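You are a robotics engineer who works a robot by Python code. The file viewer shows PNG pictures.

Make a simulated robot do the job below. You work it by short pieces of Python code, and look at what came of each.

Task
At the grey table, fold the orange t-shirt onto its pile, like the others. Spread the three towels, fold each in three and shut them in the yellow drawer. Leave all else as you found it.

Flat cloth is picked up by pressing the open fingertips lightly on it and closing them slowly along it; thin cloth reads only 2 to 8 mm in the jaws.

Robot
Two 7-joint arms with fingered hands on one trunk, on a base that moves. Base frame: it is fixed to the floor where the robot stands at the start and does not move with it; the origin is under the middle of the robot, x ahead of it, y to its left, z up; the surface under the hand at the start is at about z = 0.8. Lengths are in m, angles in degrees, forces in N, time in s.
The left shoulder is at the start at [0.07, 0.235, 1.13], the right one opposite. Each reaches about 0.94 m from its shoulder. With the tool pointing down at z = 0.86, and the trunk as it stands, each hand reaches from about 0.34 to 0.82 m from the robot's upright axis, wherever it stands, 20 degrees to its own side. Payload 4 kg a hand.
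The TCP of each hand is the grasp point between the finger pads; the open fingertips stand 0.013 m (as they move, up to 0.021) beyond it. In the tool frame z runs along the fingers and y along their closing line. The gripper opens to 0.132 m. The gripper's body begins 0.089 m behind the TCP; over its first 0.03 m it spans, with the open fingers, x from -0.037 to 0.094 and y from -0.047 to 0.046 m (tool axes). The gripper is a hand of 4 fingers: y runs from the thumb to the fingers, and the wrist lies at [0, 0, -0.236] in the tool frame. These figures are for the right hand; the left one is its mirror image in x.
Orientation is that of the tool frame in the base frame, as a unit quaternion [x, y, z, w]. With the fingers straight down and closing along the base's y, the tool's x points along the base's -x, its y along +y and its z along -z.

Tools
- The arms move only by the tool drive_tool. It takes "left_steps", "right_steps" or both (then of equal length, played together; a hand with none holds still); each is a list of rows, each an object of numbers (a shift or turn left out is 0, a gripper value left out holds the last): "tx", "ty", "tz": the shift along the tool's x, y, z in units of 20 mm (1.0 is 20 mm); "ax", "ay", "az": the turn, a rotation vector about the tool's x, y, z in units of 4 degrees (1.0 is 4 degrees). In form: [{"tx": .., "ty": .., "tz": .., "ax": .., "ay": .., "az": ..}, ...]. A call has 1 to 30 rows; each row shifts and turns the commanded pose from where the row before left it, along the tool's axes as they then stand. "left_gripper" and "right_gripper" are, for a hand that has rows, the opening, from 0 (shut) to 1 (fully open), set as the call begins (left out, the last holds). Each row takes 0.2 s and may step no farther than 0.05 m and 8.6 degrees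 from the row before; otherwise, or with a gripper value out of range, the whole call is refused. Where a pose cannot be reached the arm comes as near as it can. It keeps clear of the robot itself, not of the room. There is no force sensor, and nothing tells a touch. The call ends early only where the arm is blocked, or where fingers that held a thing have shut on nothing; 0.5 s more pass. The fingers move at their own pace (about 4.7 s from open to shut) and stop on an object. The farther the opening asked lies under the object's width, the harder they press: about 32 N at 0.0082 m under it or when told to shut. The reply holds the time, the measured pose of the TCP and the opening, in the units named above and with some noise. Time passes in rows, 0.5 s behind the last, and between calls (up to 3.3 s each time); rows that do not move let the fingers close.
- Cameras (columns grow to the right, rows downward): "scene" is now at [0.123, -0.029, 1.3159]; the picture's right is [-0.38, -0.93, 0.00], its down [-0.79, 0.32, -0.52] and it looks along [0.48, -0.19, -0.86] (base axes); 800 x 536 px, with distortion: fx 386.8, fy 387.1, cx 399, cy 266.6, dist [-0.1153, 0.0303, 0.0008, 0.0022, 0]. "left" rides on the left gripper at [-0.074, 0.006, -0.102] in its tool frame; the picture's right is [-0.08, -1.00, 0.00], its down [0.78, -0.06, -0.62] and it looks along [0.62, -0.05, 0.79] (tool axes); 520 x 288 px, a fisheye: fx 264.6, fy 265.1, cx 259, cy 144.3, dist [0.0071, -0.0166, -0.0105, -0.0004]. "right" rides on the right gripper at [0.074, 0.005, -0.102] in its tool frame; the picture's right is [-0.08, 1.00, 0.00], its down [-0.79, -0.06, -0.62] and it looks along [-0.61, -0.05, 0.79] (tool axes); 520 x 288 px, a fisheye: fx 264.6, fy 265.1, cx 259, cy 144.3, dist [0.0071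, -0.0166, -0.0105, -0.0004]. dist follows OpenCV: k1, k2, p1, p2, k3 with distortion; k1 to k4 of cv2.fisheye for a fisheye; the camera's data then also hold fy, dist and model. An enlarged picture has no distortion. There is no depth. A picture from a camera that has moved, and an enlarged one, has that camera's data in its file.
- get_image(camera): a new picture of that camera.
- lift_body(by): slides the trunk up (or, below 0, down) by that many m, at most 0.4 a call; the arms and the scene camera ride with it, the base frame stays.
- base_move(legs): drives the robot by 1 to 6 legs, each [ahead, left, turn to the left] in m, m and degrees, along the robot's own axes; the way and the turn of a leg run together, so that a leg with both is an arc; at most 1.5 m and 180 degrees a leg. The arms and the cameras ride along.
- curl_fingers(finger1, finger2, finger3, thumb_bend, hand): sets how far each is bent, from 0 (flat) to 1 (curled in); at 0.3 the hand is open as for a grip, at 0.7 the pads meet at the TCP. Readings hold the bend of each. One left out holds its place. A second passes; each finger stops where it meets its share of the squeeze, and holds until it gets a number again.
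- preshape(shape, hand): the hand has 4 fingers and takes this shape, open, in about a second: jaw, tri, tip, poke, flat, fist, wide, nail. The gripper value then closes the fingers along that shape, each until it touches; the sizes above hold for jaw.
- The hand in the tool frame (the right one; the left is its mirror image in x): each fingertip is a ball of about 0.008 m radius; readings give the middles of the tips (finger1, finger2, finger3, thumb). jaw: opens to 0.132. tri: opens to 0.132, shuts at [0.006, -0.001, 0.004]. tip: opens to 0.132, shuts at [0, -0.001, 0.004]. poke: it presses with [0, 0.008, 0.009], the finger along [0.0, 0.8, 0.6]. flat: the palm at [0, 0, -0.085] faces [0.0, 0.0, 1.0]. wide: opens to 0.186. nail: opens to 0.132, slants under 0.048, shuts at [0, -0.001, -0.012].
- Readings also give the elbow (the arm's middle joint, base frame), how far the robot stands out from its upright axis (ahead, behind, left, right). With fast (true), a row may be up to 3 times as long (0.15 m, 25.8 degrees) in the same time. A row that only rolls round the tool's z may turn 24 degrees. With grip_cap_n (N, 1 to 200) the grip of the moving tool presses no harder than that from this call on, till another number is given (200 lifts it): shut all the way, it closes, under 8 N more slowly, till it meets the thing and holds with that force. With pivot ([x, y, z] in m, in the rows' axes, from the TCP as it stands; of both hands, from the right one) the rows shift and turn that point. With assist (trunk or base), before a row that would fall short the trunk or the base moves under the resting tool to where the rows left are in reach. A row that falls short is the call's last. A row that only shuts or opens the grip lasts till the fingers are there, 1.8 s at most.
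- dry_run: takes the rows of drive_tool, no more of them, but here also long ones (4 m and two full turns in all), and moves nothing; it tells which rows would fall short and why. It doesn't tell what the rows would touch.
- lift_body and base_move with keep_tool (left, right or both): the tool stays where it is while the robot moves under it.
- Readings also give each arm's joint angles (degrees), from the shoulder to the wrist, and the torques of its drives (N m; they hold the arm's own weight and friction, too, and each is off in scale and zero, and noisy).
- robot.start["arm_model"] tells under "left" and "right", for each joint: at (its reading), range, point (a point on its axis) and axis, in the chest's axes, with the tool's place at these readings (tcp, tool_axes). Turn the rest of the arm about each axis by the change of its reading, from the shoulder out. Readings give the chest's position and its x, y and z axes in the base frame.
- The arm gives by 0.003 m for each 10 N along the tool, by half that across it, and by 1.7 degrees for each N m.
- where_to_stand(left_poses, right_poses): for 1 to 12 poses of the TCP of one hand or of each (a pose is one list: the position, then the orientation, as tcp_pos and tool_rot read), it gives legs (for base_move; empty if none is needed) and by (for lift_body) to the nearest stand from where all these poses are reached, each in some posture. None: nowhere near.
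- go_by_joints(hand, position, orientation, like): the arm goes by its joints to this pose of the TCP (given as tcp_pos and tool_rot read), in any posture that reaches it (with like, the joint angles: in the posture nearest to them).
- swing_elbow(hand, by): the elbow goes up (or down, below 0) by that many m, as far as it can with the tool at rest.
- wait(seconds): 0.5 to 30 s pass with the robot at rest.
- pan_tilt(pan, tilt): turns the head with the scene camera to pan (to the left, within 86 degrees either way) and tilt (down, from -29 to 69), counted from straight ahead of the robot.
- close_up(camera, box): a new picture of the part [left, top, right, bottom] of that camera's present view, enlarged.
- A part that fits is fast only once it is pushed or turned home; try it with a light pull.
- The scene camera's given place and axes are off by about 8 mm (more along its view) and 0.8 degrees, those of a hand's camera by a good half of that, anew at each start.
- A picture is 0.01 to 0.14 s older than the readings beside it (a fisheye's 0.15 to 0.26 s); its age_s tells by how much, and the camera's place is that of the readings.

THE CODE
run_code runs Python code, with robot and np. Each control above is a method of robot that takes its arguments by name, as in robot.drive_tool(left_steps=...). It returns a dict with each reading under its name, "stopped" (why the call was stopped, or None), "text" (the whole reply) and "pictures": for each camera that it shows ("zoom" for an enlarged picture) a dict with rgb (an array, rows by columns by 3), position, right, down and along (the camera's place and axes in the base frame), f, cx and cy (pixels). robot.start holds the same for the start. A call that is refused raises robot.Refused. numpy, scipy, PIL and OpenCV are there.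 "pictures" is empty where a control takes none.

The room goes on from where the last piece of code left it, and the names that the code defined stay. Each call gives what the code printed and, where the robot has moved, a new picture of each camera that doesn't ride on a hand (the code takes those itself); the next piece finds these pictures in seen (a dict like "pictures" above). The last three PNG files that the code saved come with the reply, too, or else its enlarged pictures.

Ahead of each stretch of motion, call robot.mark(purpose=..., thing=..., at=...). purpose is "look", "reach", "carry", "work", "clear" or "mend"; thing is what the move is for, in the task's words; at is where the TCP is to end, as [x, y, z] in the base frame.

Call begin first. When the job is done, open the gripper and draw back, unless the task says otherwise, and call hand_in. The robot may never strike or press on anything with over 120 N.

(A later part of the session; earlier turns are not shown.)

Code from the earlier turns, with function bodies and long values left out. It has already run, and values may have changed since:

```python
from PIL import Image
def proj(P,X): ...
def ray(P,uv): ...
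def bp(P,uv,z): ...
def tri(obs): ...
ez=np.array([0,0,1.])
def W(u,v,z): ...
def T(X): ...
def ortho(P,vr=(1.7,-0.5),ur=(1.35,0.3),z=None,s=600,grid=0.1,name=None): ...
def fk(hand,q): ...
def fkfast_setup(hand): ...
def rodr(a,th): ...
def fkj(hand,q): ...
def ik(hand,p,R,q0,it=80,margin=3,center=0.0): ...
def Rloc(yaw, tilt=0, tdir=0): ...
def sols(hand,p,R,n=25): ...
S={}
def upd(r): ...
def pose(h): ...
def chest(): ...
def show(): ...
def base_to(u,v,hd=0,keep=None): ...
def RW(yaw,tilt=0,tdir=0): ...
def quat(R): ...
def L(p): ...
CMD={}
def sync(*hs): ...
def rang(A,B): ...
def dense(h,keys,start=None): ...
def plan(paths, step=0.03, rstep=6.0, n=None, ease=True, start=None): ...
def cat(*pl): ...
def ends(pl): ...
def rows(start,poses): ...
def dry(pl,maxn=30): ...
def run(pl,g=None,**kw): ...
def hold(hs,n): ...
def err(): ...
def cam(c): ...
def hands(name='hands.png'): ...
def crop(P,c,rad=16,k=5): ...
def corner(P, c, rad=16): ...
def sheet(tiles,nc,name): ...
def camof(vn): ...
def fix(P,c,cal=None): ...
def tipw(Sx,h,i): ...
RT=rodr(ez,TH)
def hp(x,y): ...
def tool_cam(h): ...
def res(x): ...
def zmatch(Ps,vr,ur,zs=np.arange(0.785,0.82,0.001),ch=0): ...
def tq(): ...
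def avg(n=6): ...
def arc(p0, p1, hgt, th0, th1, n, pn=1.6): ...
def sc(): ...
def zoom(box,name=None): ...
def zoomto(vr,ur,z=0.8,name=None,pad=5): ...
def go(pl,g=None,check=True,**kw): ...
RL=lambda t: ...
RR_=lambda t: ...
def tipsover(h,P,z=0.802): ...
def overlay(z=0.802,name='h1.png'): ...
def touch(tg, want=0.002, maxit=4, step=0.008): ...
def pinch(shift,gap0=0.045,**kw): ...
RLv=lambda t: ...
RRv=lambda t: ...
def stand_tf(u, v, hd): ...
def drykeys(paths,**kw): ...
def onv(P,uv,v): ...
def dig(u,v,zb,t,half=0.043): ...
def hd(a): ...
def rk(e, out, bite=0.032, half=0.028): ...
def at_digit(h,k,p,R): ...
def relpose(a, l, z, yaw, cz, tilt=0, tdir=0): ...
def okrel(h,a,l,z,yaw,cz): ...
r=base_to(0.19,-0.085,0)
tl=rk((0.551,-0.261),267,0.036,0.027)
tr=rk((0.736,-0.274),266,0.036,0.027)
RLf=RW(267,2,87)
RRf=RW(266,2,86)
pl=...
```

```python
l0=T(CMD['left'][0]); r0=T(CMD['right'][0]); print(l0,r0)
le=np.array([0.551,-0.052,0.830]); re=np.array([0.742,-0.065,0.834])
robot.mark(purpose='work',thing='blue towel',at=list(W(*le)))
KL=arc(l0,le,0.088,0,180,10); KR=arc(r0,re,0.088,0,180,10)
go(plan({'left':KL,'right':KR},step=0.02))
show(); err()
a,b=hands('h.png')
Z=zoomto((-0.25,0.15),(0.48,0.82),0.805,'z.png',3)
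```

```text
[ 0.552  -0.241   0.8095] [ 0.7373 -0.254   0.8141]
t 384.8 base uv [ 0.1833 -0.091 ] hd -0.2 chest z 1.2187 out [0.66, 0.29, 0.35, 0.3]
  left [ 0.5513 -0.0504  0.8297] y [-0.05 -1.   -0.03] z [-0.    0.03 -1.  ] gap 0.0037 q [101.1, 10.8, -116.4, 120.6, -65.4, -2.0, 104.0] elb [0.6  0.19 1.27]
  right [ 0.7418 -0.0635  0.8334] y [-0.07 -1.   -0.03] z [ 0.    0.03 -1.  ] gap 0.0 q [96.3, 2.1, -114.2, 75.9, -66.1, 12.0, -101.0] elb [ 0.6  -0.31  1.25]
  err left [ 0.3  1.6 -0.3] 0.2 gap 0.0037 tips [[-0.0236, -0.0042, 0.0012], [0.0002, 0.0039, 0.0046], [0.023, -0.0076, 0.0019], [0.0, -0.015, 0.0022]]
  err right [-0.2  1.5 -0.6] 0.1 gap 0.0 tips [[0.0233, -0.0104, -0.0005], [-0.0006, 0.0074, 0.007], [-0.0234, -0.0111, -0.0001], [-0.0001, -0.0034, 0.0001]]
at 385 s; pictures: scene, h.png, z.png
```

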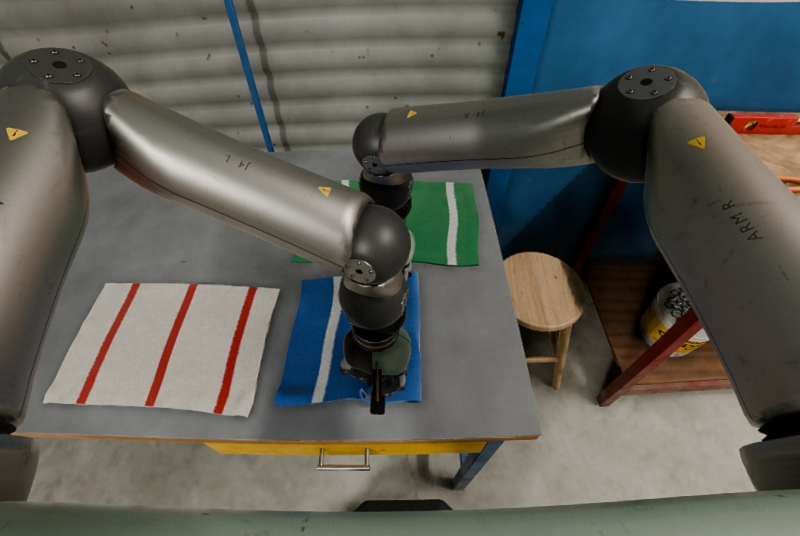

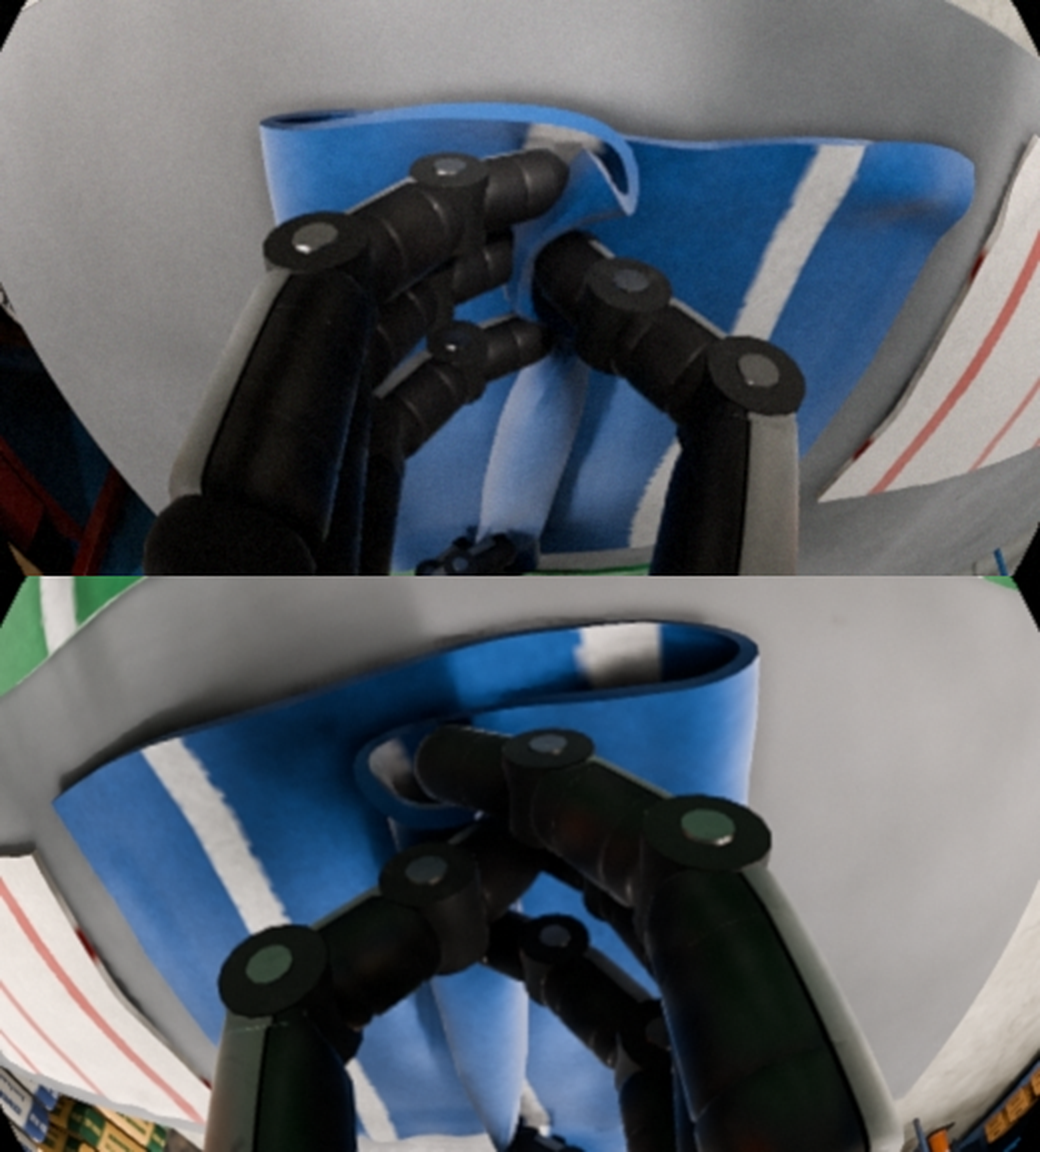

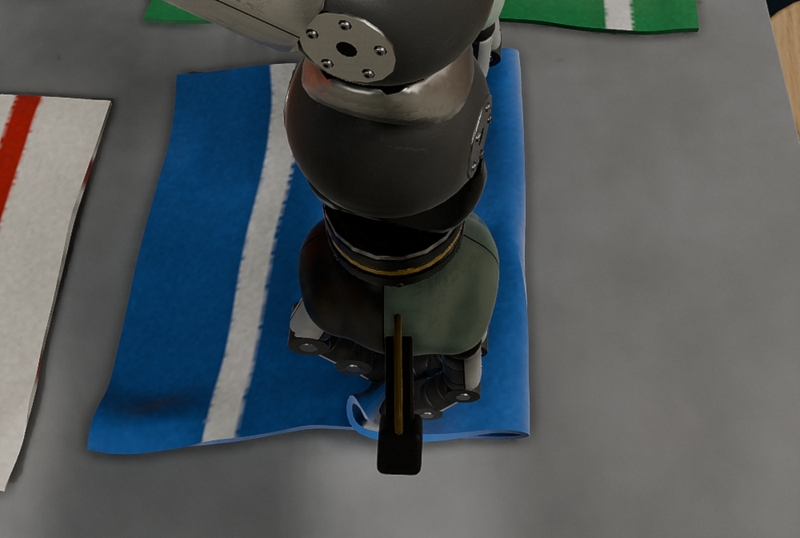

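```python
for nm,p,z in [('fold near',(530,435),0.808),('fold mid',(525,260),0.81),('fold far',(519,50),0.81),('NL',(88,449),0.804),('FL',(177,75),0.804)]:
    print(nm,T(bp(Z,[p],z)[0]))
a_=fix(a,'left'); b_=fix(b,'right')
X,e=tri([(Z,[(530,433)]),(a_,[hp(260,124)])]); print('fold near',T(X),e)
print('fold far',T(bp(b_,[hp(758,652)],0.811)[0]))
```

```text
fold near [ 0.5234 -0.1189  0.808 ]
fold mid [ 0.626  -0.1211  0.81  ]
fold far [ 0.7832 -0.1245  0.81  ]
NL [0.5214 0.1194 0.804 ]
FL [0.7716 0.1073 0.804 ]
fold near [ 0.5227 -0.119   0.8063] [0.002180533404344894, 0.0021805334043447115]
fold far [ 0.7769 -0.1266  0.811 ]
at 385 s; pictures: none, as the robot has not moved
```

```python
l0=T(CMD['left'][0]); r0=T(CMD['right'][0])
le=l0+[0,-0.038,0.001]; re=r0+[0.002,-0.046,0.001]
robot.mark(purpose='mend',thing='blue towel',at=list(W(*le)))
go(plan({'left':[W(*(l0*0.6+le*0.4+[0,0,0.008])),W(*le)],'right':[W(*(r0*0.6+re*0.4+[0,0,0.008])),W(*re)]},step=0.01))
a,b=hands('h.png'); a_=fix(a,'left'); b_=fix(b,'right')
Z=zoomto((-0.25,0.15),(0.48,0.82),0.805,'z.png',3)
```

```text
at 387 s; pictures: scene, h.png, z.png
```

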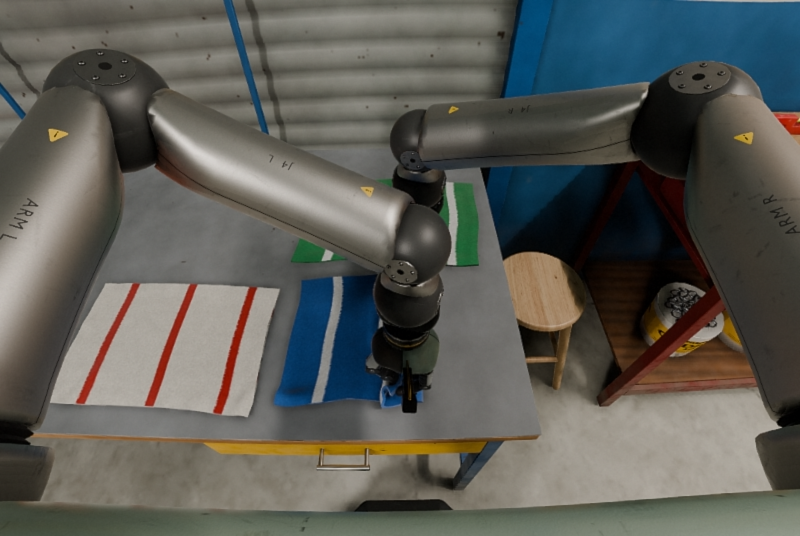

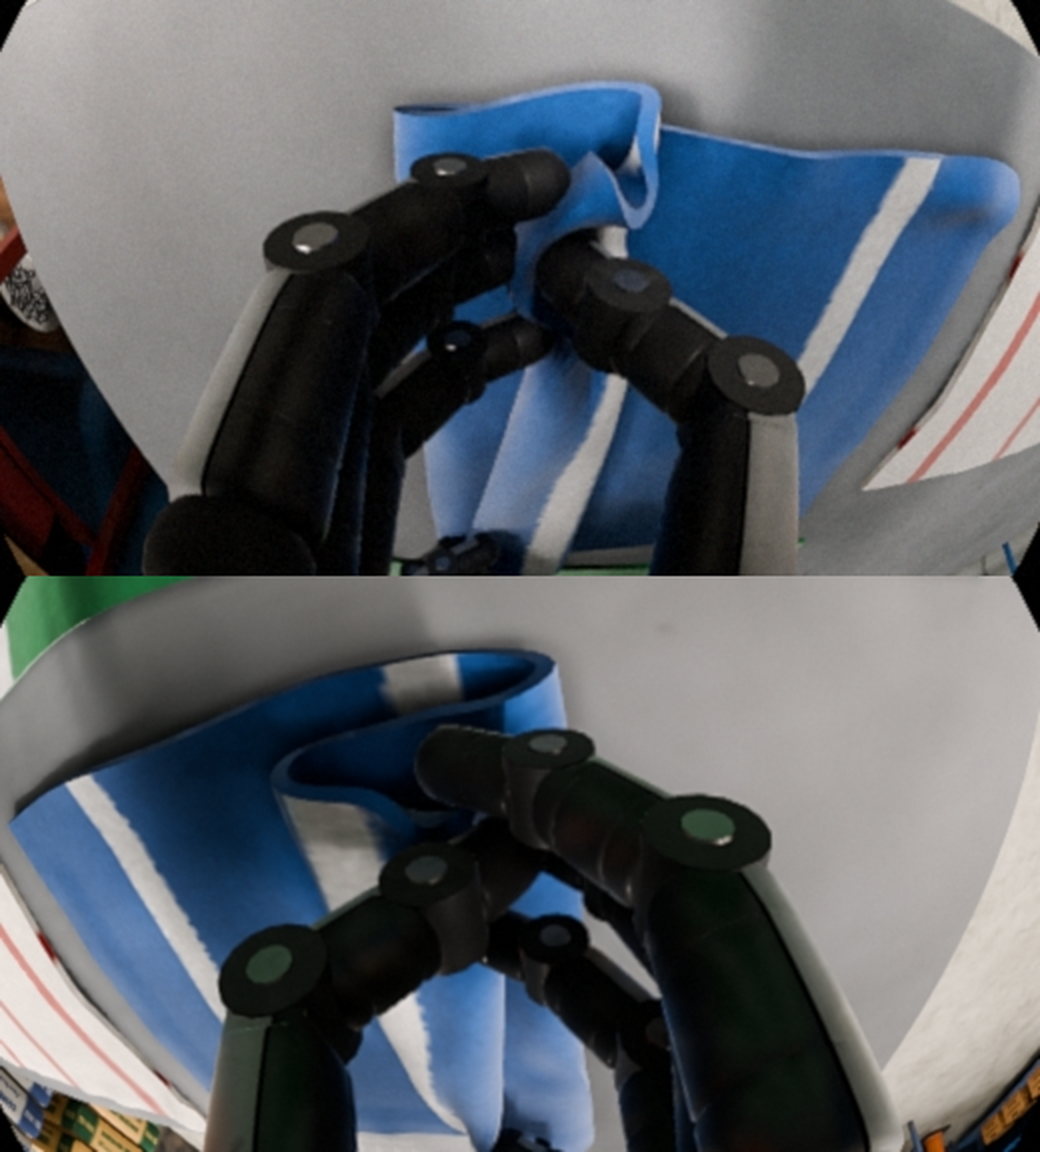

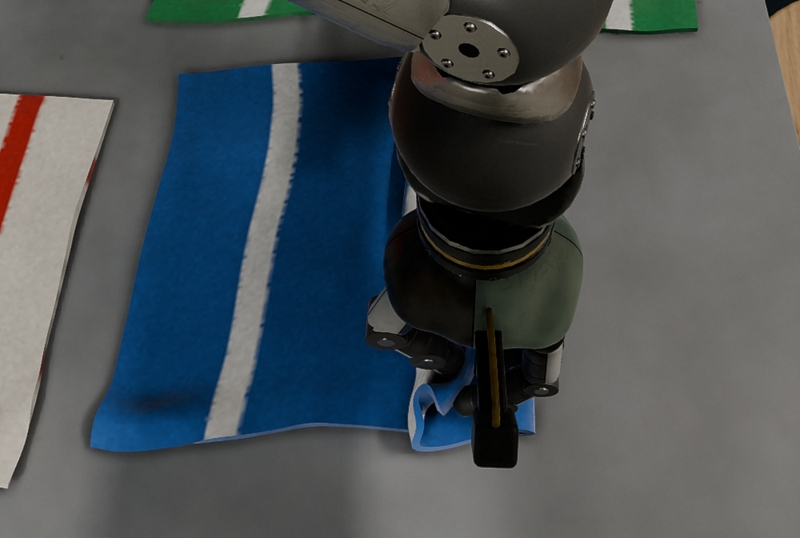

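```python
ZL,ZR=0.803,0.807
KL=[W(0.551,x,ZL+z) for x,z in [(-0.092,0.06),(-0.125,0.102),(-0.165,0.092),(-0.205,0.052)]]
KR=[W(0.741,x,ZR+z) for x,z in [(-0.105,0.06),(-0.132,0.098),(-0.172,0.088),(-0.21,0.048)]]
robot.mark(purpose='mend',thing='blue towel',at=list(KL[-1]))
go(plan({'left':KL,'right':KR},step=0.02))
a,b=hands('h.png'); a_=fix(a,'left'); b_=fix(b,'right')
Z=zoomto((-0.28,0.15),(0.48,0.82),0.805,'z.png',3)
```

```text
at 390 s; pictures: scene, h.png, z.png
```

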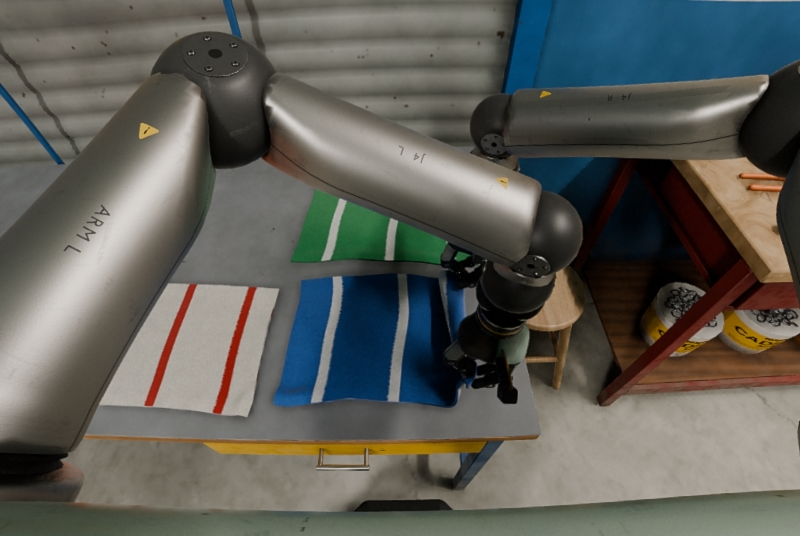

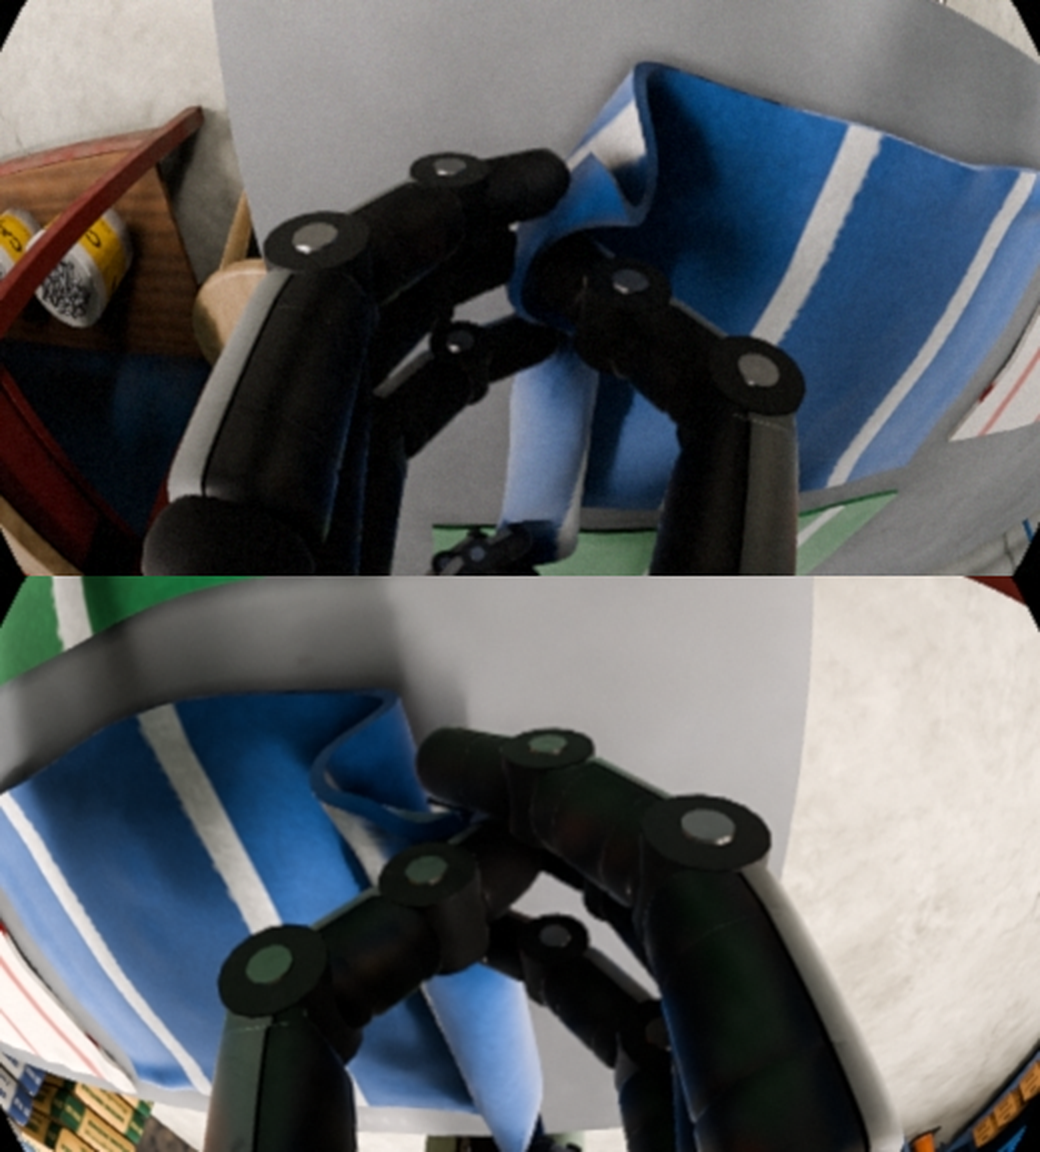

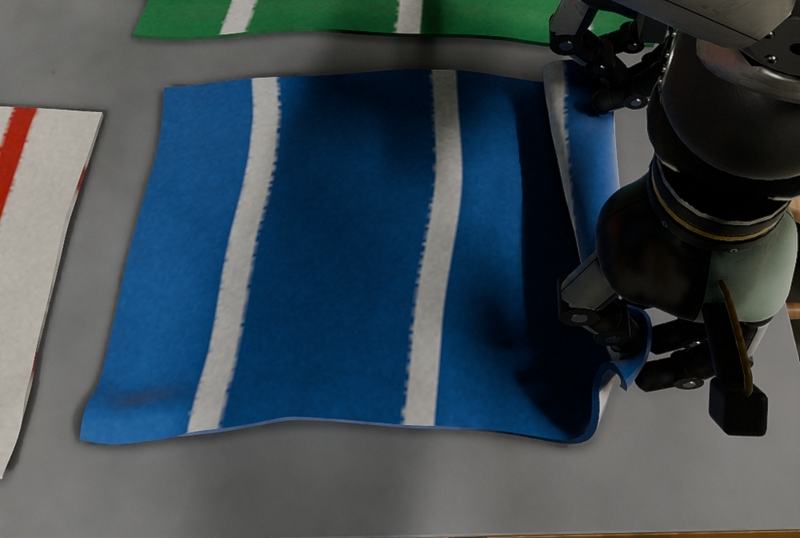

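```python
KL=[W(0.551,x,ZL+z) for x,z in [(-0.175,0.078),(-0.14,0.088),(-0.105,0.057),(-0.076,0.027)]]
KR=[W(0.742,x,ZR+z) for x,z in [(-0.184,0.072),(-0.153,0.08),(-0.123,0.052),(-0.098,0.027)]]
robot.mark(purpose='work',thing='blue towel',at=list(KL[-1]))
go(plan({'left':KL,'right':KR},step=0.018))
a,b=hands('h.png'); a_=fix(a,'left'); b_=fix(b,'right')
Z=zoomto((-0.25,0.15),(0.48,0.82),0.805,'z.png',3)
ortho(a_,(0.02,-0.2),(0.62,0.48),0.81,s=3000,grid=0.02,name='o1.png');o2=ortho(b_,(0.02,-0.2),(0.83,0.69),0.81,s=3000,grid=0.02)
Image.fromarray(np.vstack([o2,np.array(Image.open('o1.png'))])).save('o1.png')
```

```text
at 393 s; pictures: scene, h.png, z.png, o1.png
```

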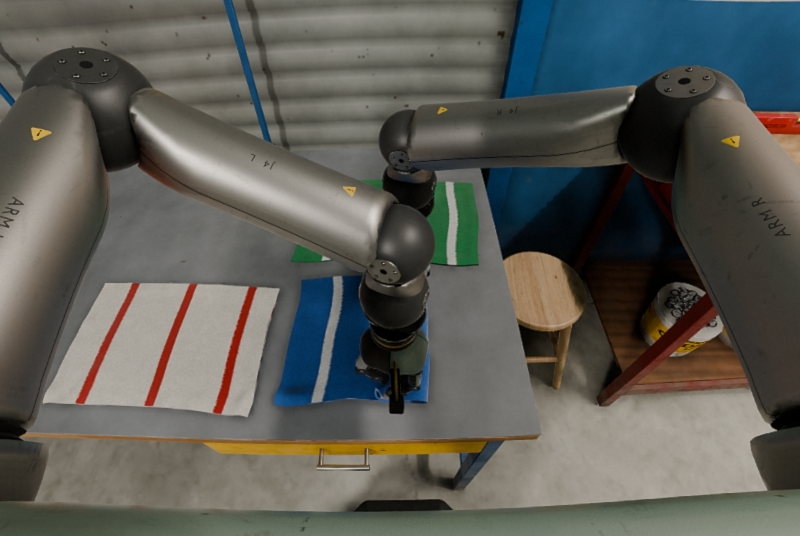

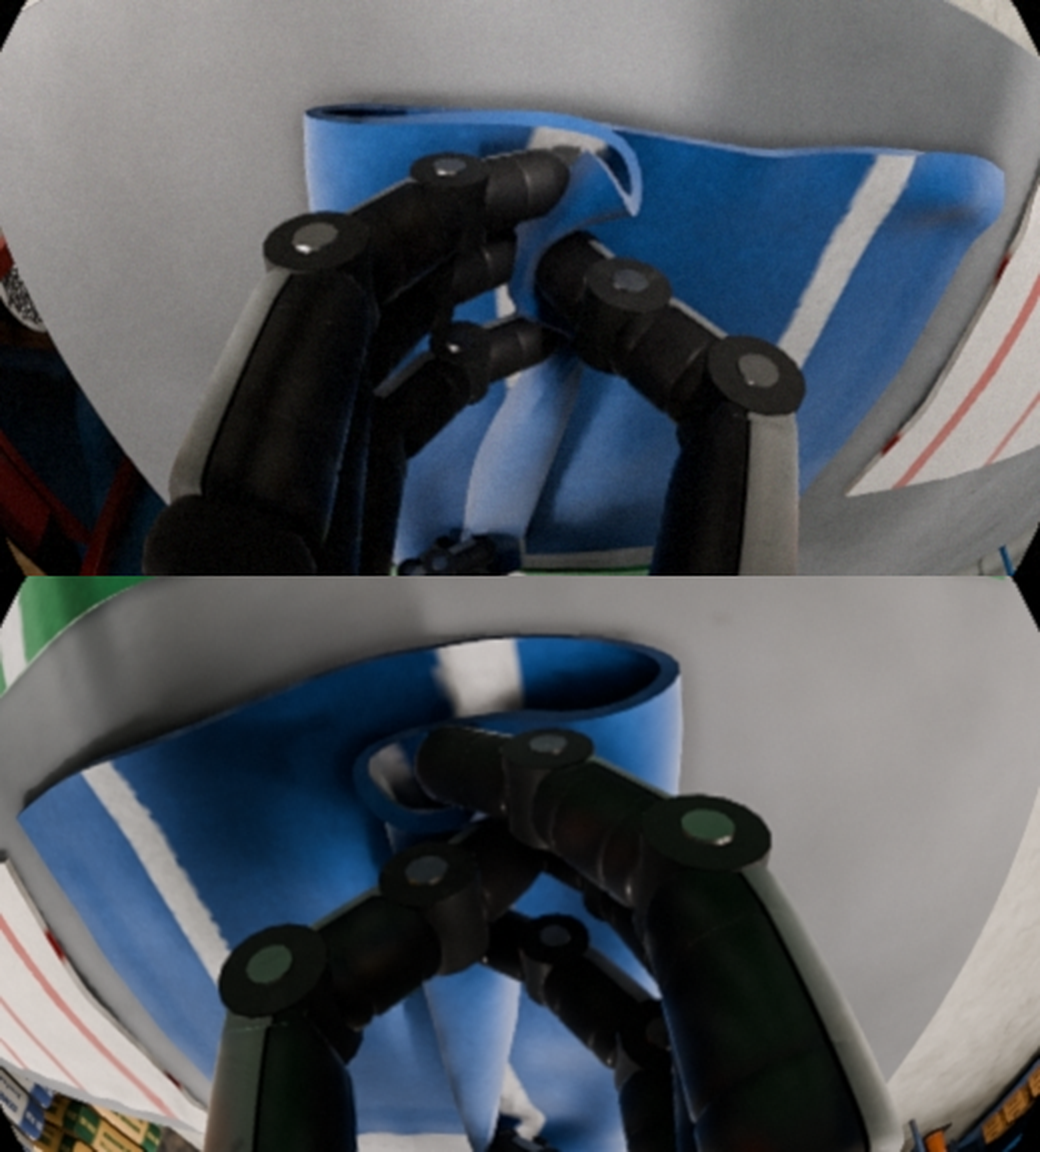

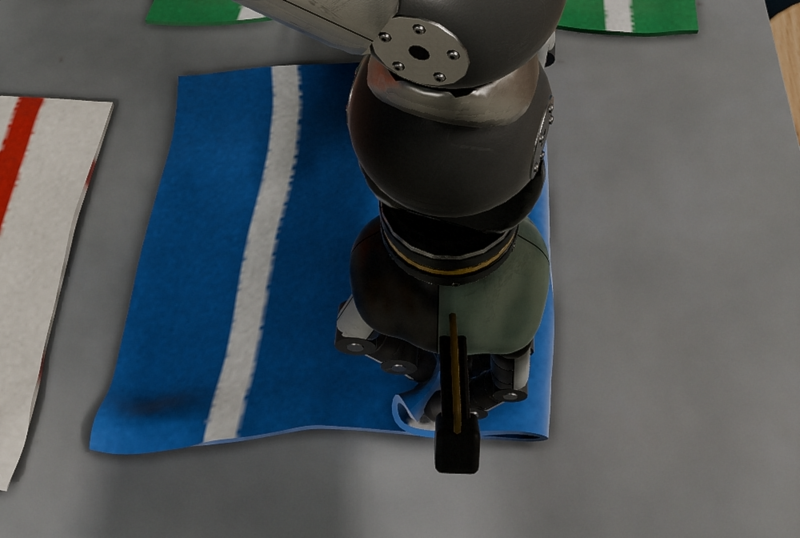

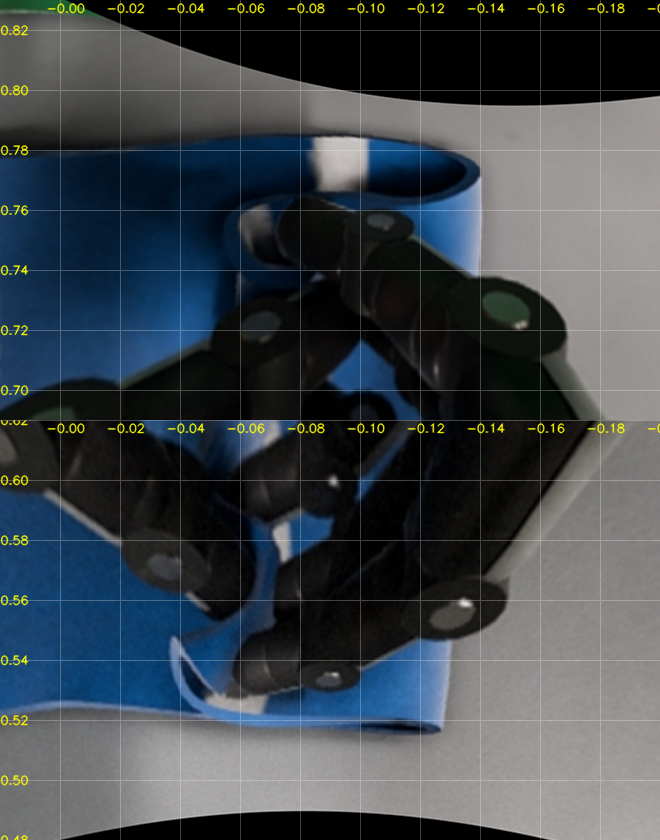

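```python
def release_stroke(sg,gap=0.036,length=0.112,dz=-0.004,up=0.03,wait=6):
    # sg: +1 stroke toward +v, -1 toward -v
    P={h:T(CMD[h][0]) for h in['left','right']}
    p1=plan({h:[W(*(p+[0,sg*0.012,dz]))] for h,p in P.items()},n=wait,ease=False)
    p2=plan({h:[W(*(p+[0,sg*(length-0.012),dz])),W(*(p+[0,sg*length,dz+up*0.4])),W(*(p+[0,sg*(length+0.002),dz+up]))] for h,p in P.items()},step=0.014,start=ends(p1),ease=False)
    return go(cat(p1,p2),g={'left':gap,'right':gap})
robot.mark(purpose='work',thing='blue towel',at=list(W(0.551,0.036,0.856)))
release_stroke(+1)
show()
a,b=hands('h.png'); a_=fix(a,'left'); b_=fix(b,'right')
Z=zoomto((-0.25,0.15),(0.48,0.82),0.805,'z.png',3)
```

```text
t 397.2 base uv [ 0.1833 -0.091 ] hd -0.2 chest z 1.2186 out [0.66, 0.29, 0.44, 0.3]
  left [0.5518 0.0387 0.8567] y [-0.05 -1.   -0.03] z [-0.    0.03 -1.  ] gap 0.0366 q [107.0, 26.5, -119.6, 131.1, -65.6, -2.0, 97.4] elb [0.57 0.28 1.3 ]
  right [0.7416 0.0168 0.8602] y [-0.07 -1.   -0.03] z [ 0.    0.03 -1.  ] gap 0.036 q [96.7, -10.5, -111.8, 62.4, -70.3, 16.6, -101.4] elb [ 0.59 -0.23  1.25]
at 397 s; pictures: scene, h.png, z.png
```

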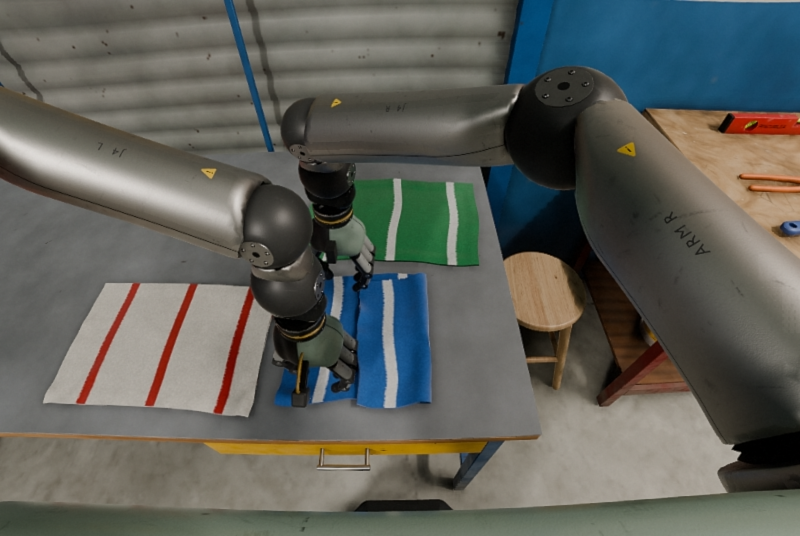

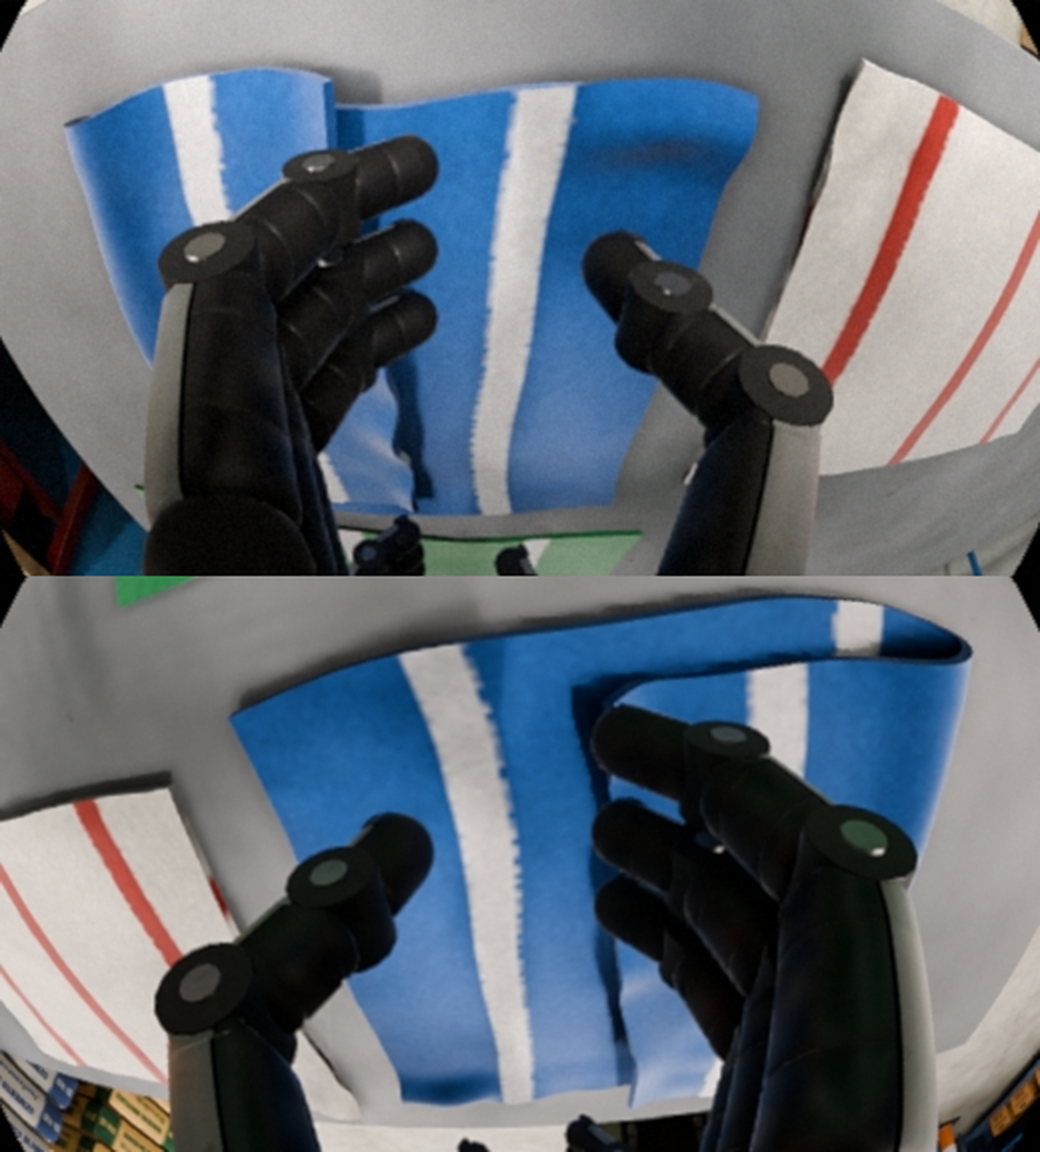

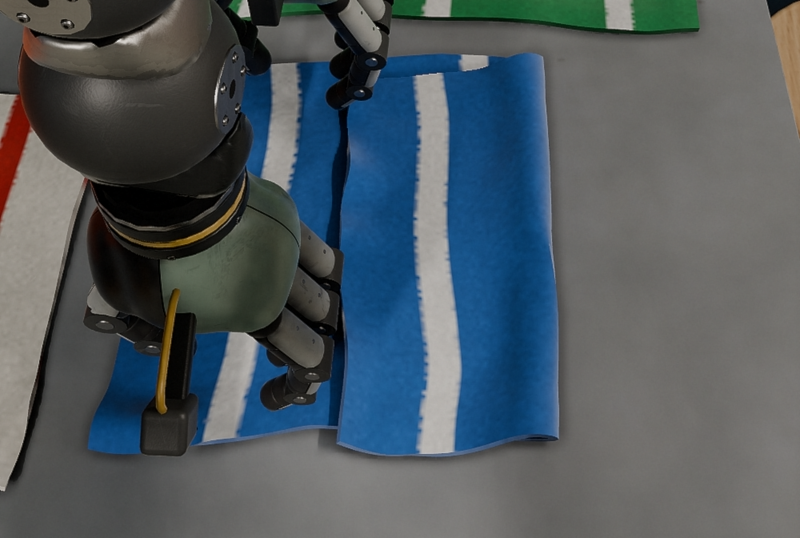

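```python
for nm,p,z in [('fold near',(559,437),0.808),('fold far',(543,55),0.81),('edge near',(337,443),0.808),('edge mid',(341,240),0.81),('edge far',(348,108),0.81)]:
    print(nm,T(bp(Z,[p],z)[0]))
robot.mark(purpose='reach',thing='blue towel',at=list(W(0.551,0.107,0.815)))
r=base_to(0.19,-0.012,0); print(r['stopped']); sync('left','right')
def rkt(e,out,bite=0.038,half=0.026): return np.array(e)+hd(out)[:2]*(half-bite)
tl=rkt((0.551,0.114),87); tr=rkt((0.742,0.108),88)
RLt=RW(267,6,267); RRt=RW(268,6,268)
go(plan({'left':[(W(*tl,0.84),RLt)],'right':[(W(*tr,0.843),RRt)]},step=0.015,rstep=4,ease=False))
show()
a,b=overlay(0.803,'h.png')
```

```text
fold near [ 0.522 -0.134  0.808]
fold far [ 0.7784 -0.1401  0.81  ]
edge near [ 0.5208 -0.0149  0.808 ]
edge mid [ 0.6413 -0.0108  0.81  ]
edge far [ 0.7376 -0.0103  0.81  ]
None
t 399.9 base uv [ 0.1896 -0.0053] hd -0.2 chest z 1.2185 out [0.65, 0.29, 0.48, 0.31]
  left [0.5511 0.1027 0.8402] y [-0.05 -0.99  0.1 ] z [-0.   -0.1  -0.99] gap 0.0366 q [103.2, 31.6, -120.0, 132.2, -59.6, -7.2, 92.4] elb [0.57 0.39 1.27]
  right [0.7412 0.0962 0.8426] y [-0.04 -0.99  0.1 ] z [-0.   -0.1  -0.99] gap 0.036 q [95.6, -19.7, -118.1, 52.3, -74.6, 20.5, -105.1] elb [ 0.58 -0.1   1.24]
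at 400 s; pictures: scene, h.png
```

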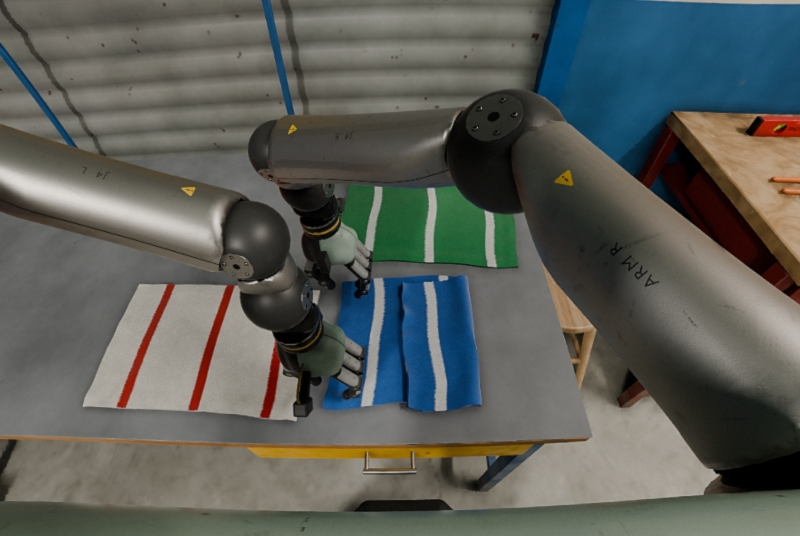

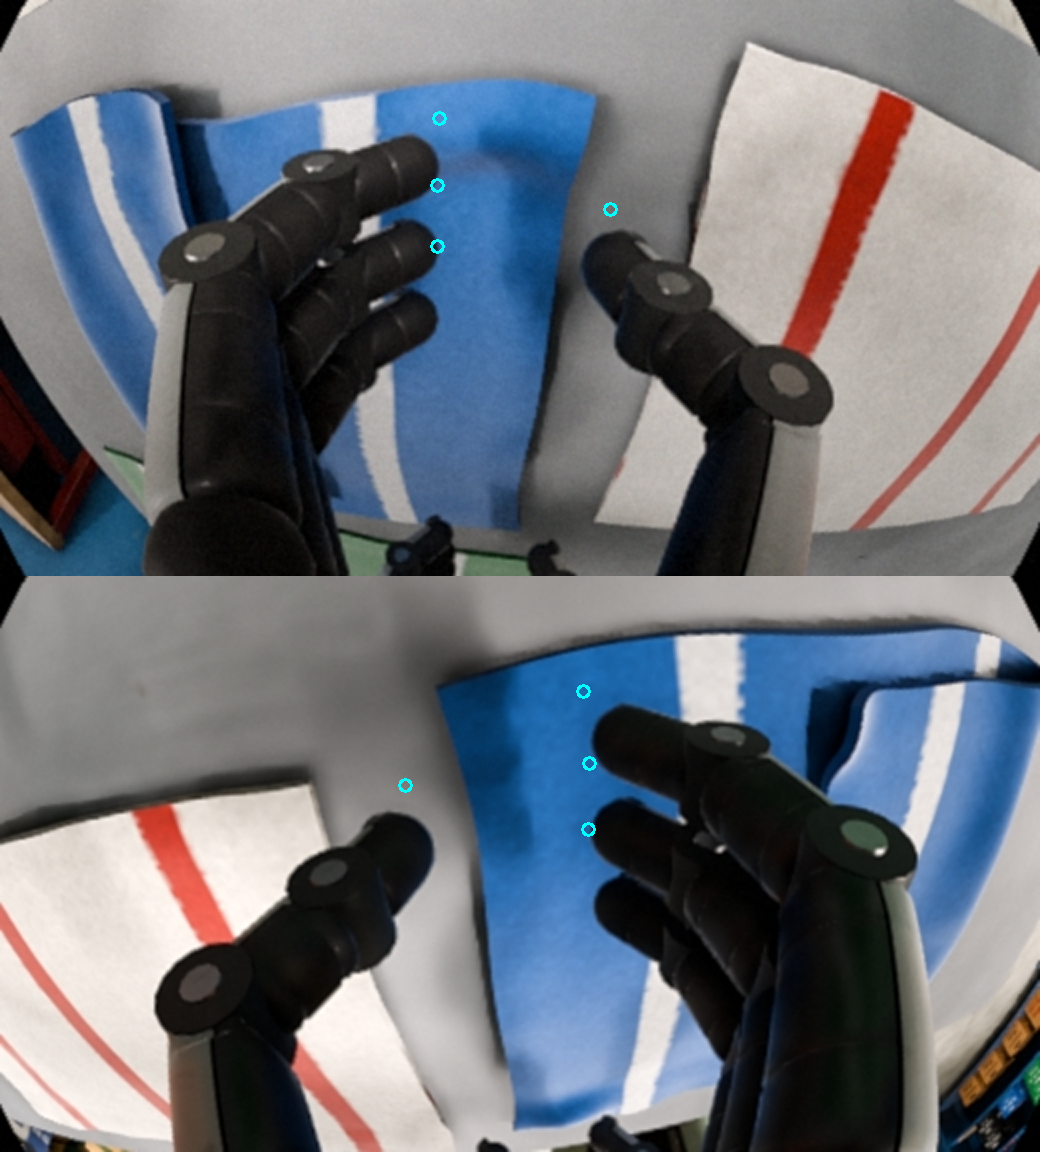

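```python
touch({'left':(tl[0],tl[1]+0.001,0.811),'right':(tr[0],tr[1],0.8155)},want=0.002)
err()
pl=plan({'left':[(CMD['left'][0]+W(0,-0.006,-0.0003),RW(267,8,267))],'right':[(CMD['right'][0]+W(0,-0.006,-0.0003),RW(268,8,268))]},n=6,ease=False)
pl=cat(pl,{h:[v[-1]]*2 for h,v in pl.items()})
go(pl,g={'left':0,'right':0},check=False)
err()
a,b=hands('h.png')
```

```text
give {'left': (np.float64(3.1), np.float64(0.8141)), 'right': (np.float64(2.6), np.float64(0.8181))}
  err left [-0.   0.4  3.1] 0.6 gap 0.0375 tips [[-0.0225, 0.0259, 0.0058], [-0.0002, 0.0265, 0.0047], [0.0226, 0.0264, 0.0047], [0.0002, -0.0275, 0.003]]
  err right [-0.2  0.7  2.6] 0.5 gap 0.0366 tips [[0.0226, 0.025, 0.0056], [0.0003, 0.0264, 0.0054], [-0.0228, 0.0257, 0.0067], [0.0006, -0.0266, 0.0033]]
  err left [1.8 0.2 4.4] 0.4 gap 0.0022 tips [[-0.023, 0.0031, 0.0058], [0.0004, 0.0018, 0.0054], [0.0229, 0.0016, 0.0062], [0.0005, -0.0191, 0.0045]]
  err right [ 0.2 -1.4  3.3] 0.2 gap 0.0 tips [[0.023, 0.0014, 0.0053], [0.0005, 0.0042, 0.0074], [-0.0226, 0.0021, 0.0055], [0.0002, -0.0122, 0.0043]]
at 403 s; pictures: scene, h.png
```

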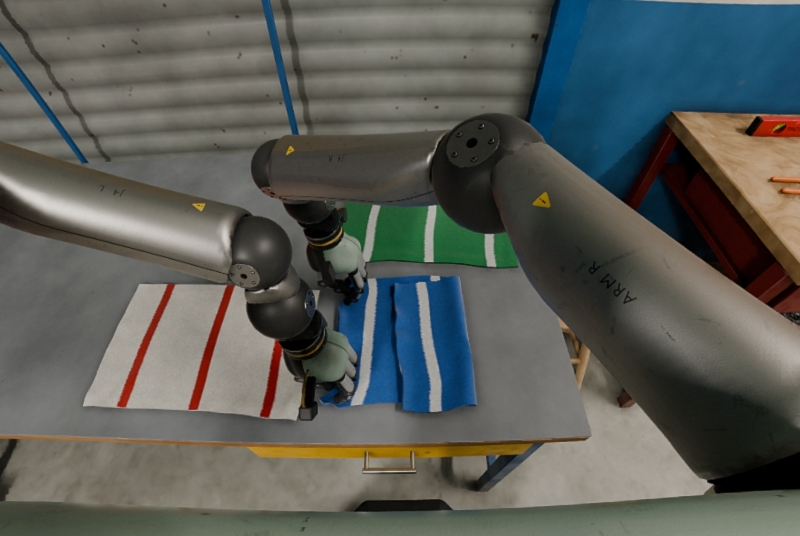

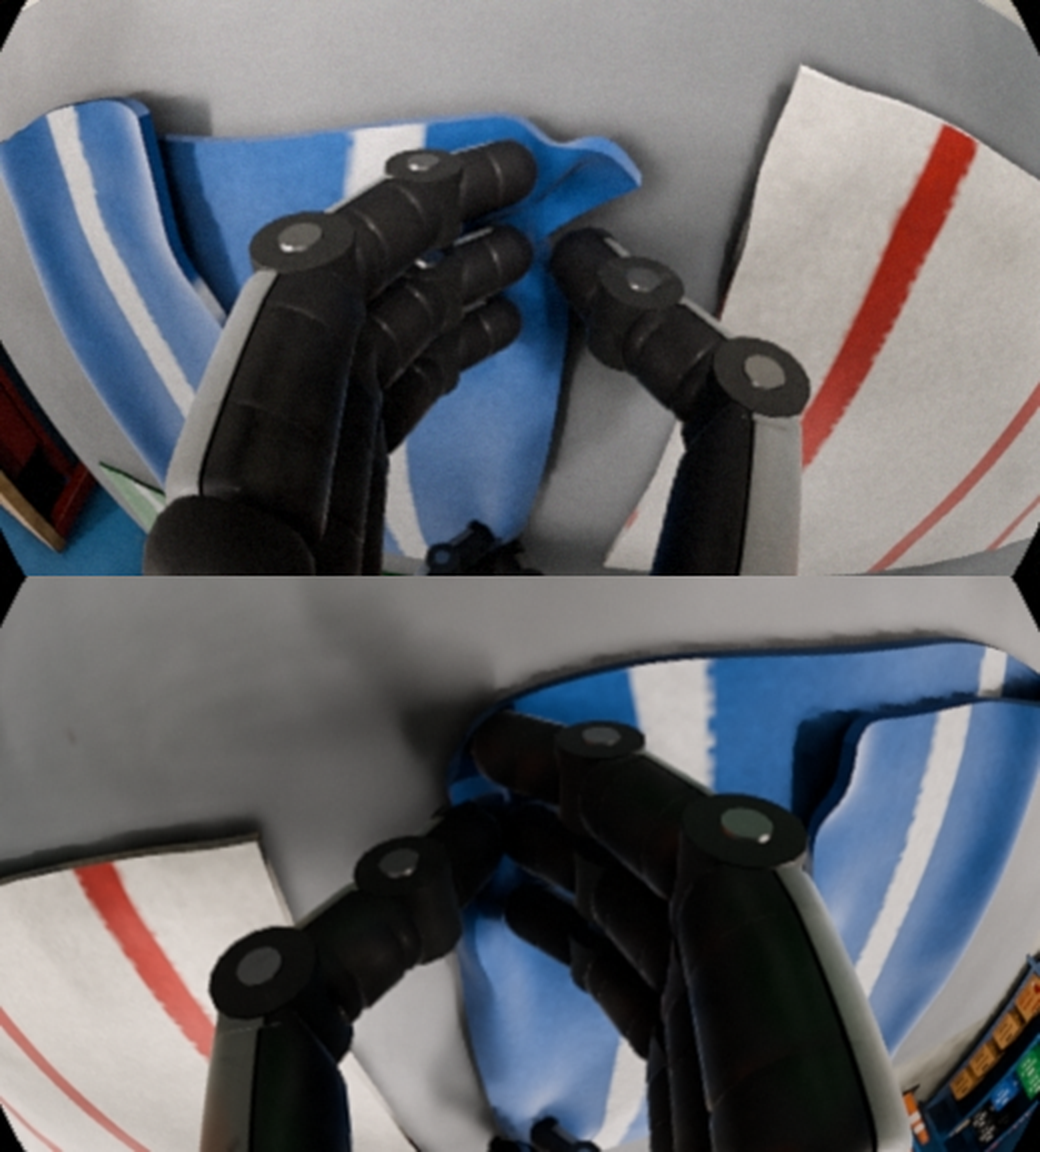

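```python
robot.mark(purpose='work',thing='blue towel',at=list(W(0.551,-0.04,0.835)))
go(plan({h:[CMD[h][0]+W(0,-0.012,0.03)] for h in['left','right']},step=0.012,ease=False),check=False)
err()
a,b=hands('h.png')
Z=zoomto((-0.2,0.2),(0.48,0.82),0.805,'z.png',3)
```

```text
err left [ 1.  -0.2 -0.4] 0.2 gap 0.0 tips [[-0.022, -0.0091, 0.0004], [0.0008, 0.0043, 0.0065], [0.0228, -0.0101, 0.0], [-0.0006, -0.0055, -0.001]]
  err right [-0.4 -0.1 -0.8] 0.2 gap 0.0 tips [[0.0224, 0.0008, 0.0042], [-0.0002, 0.0069, 0.0073], [-0.0232, 0.0019, 0.0047], [-0.0005, -0.0065, 0.0011]]
at 405 s; pictures: scene, h.png, z.png
```

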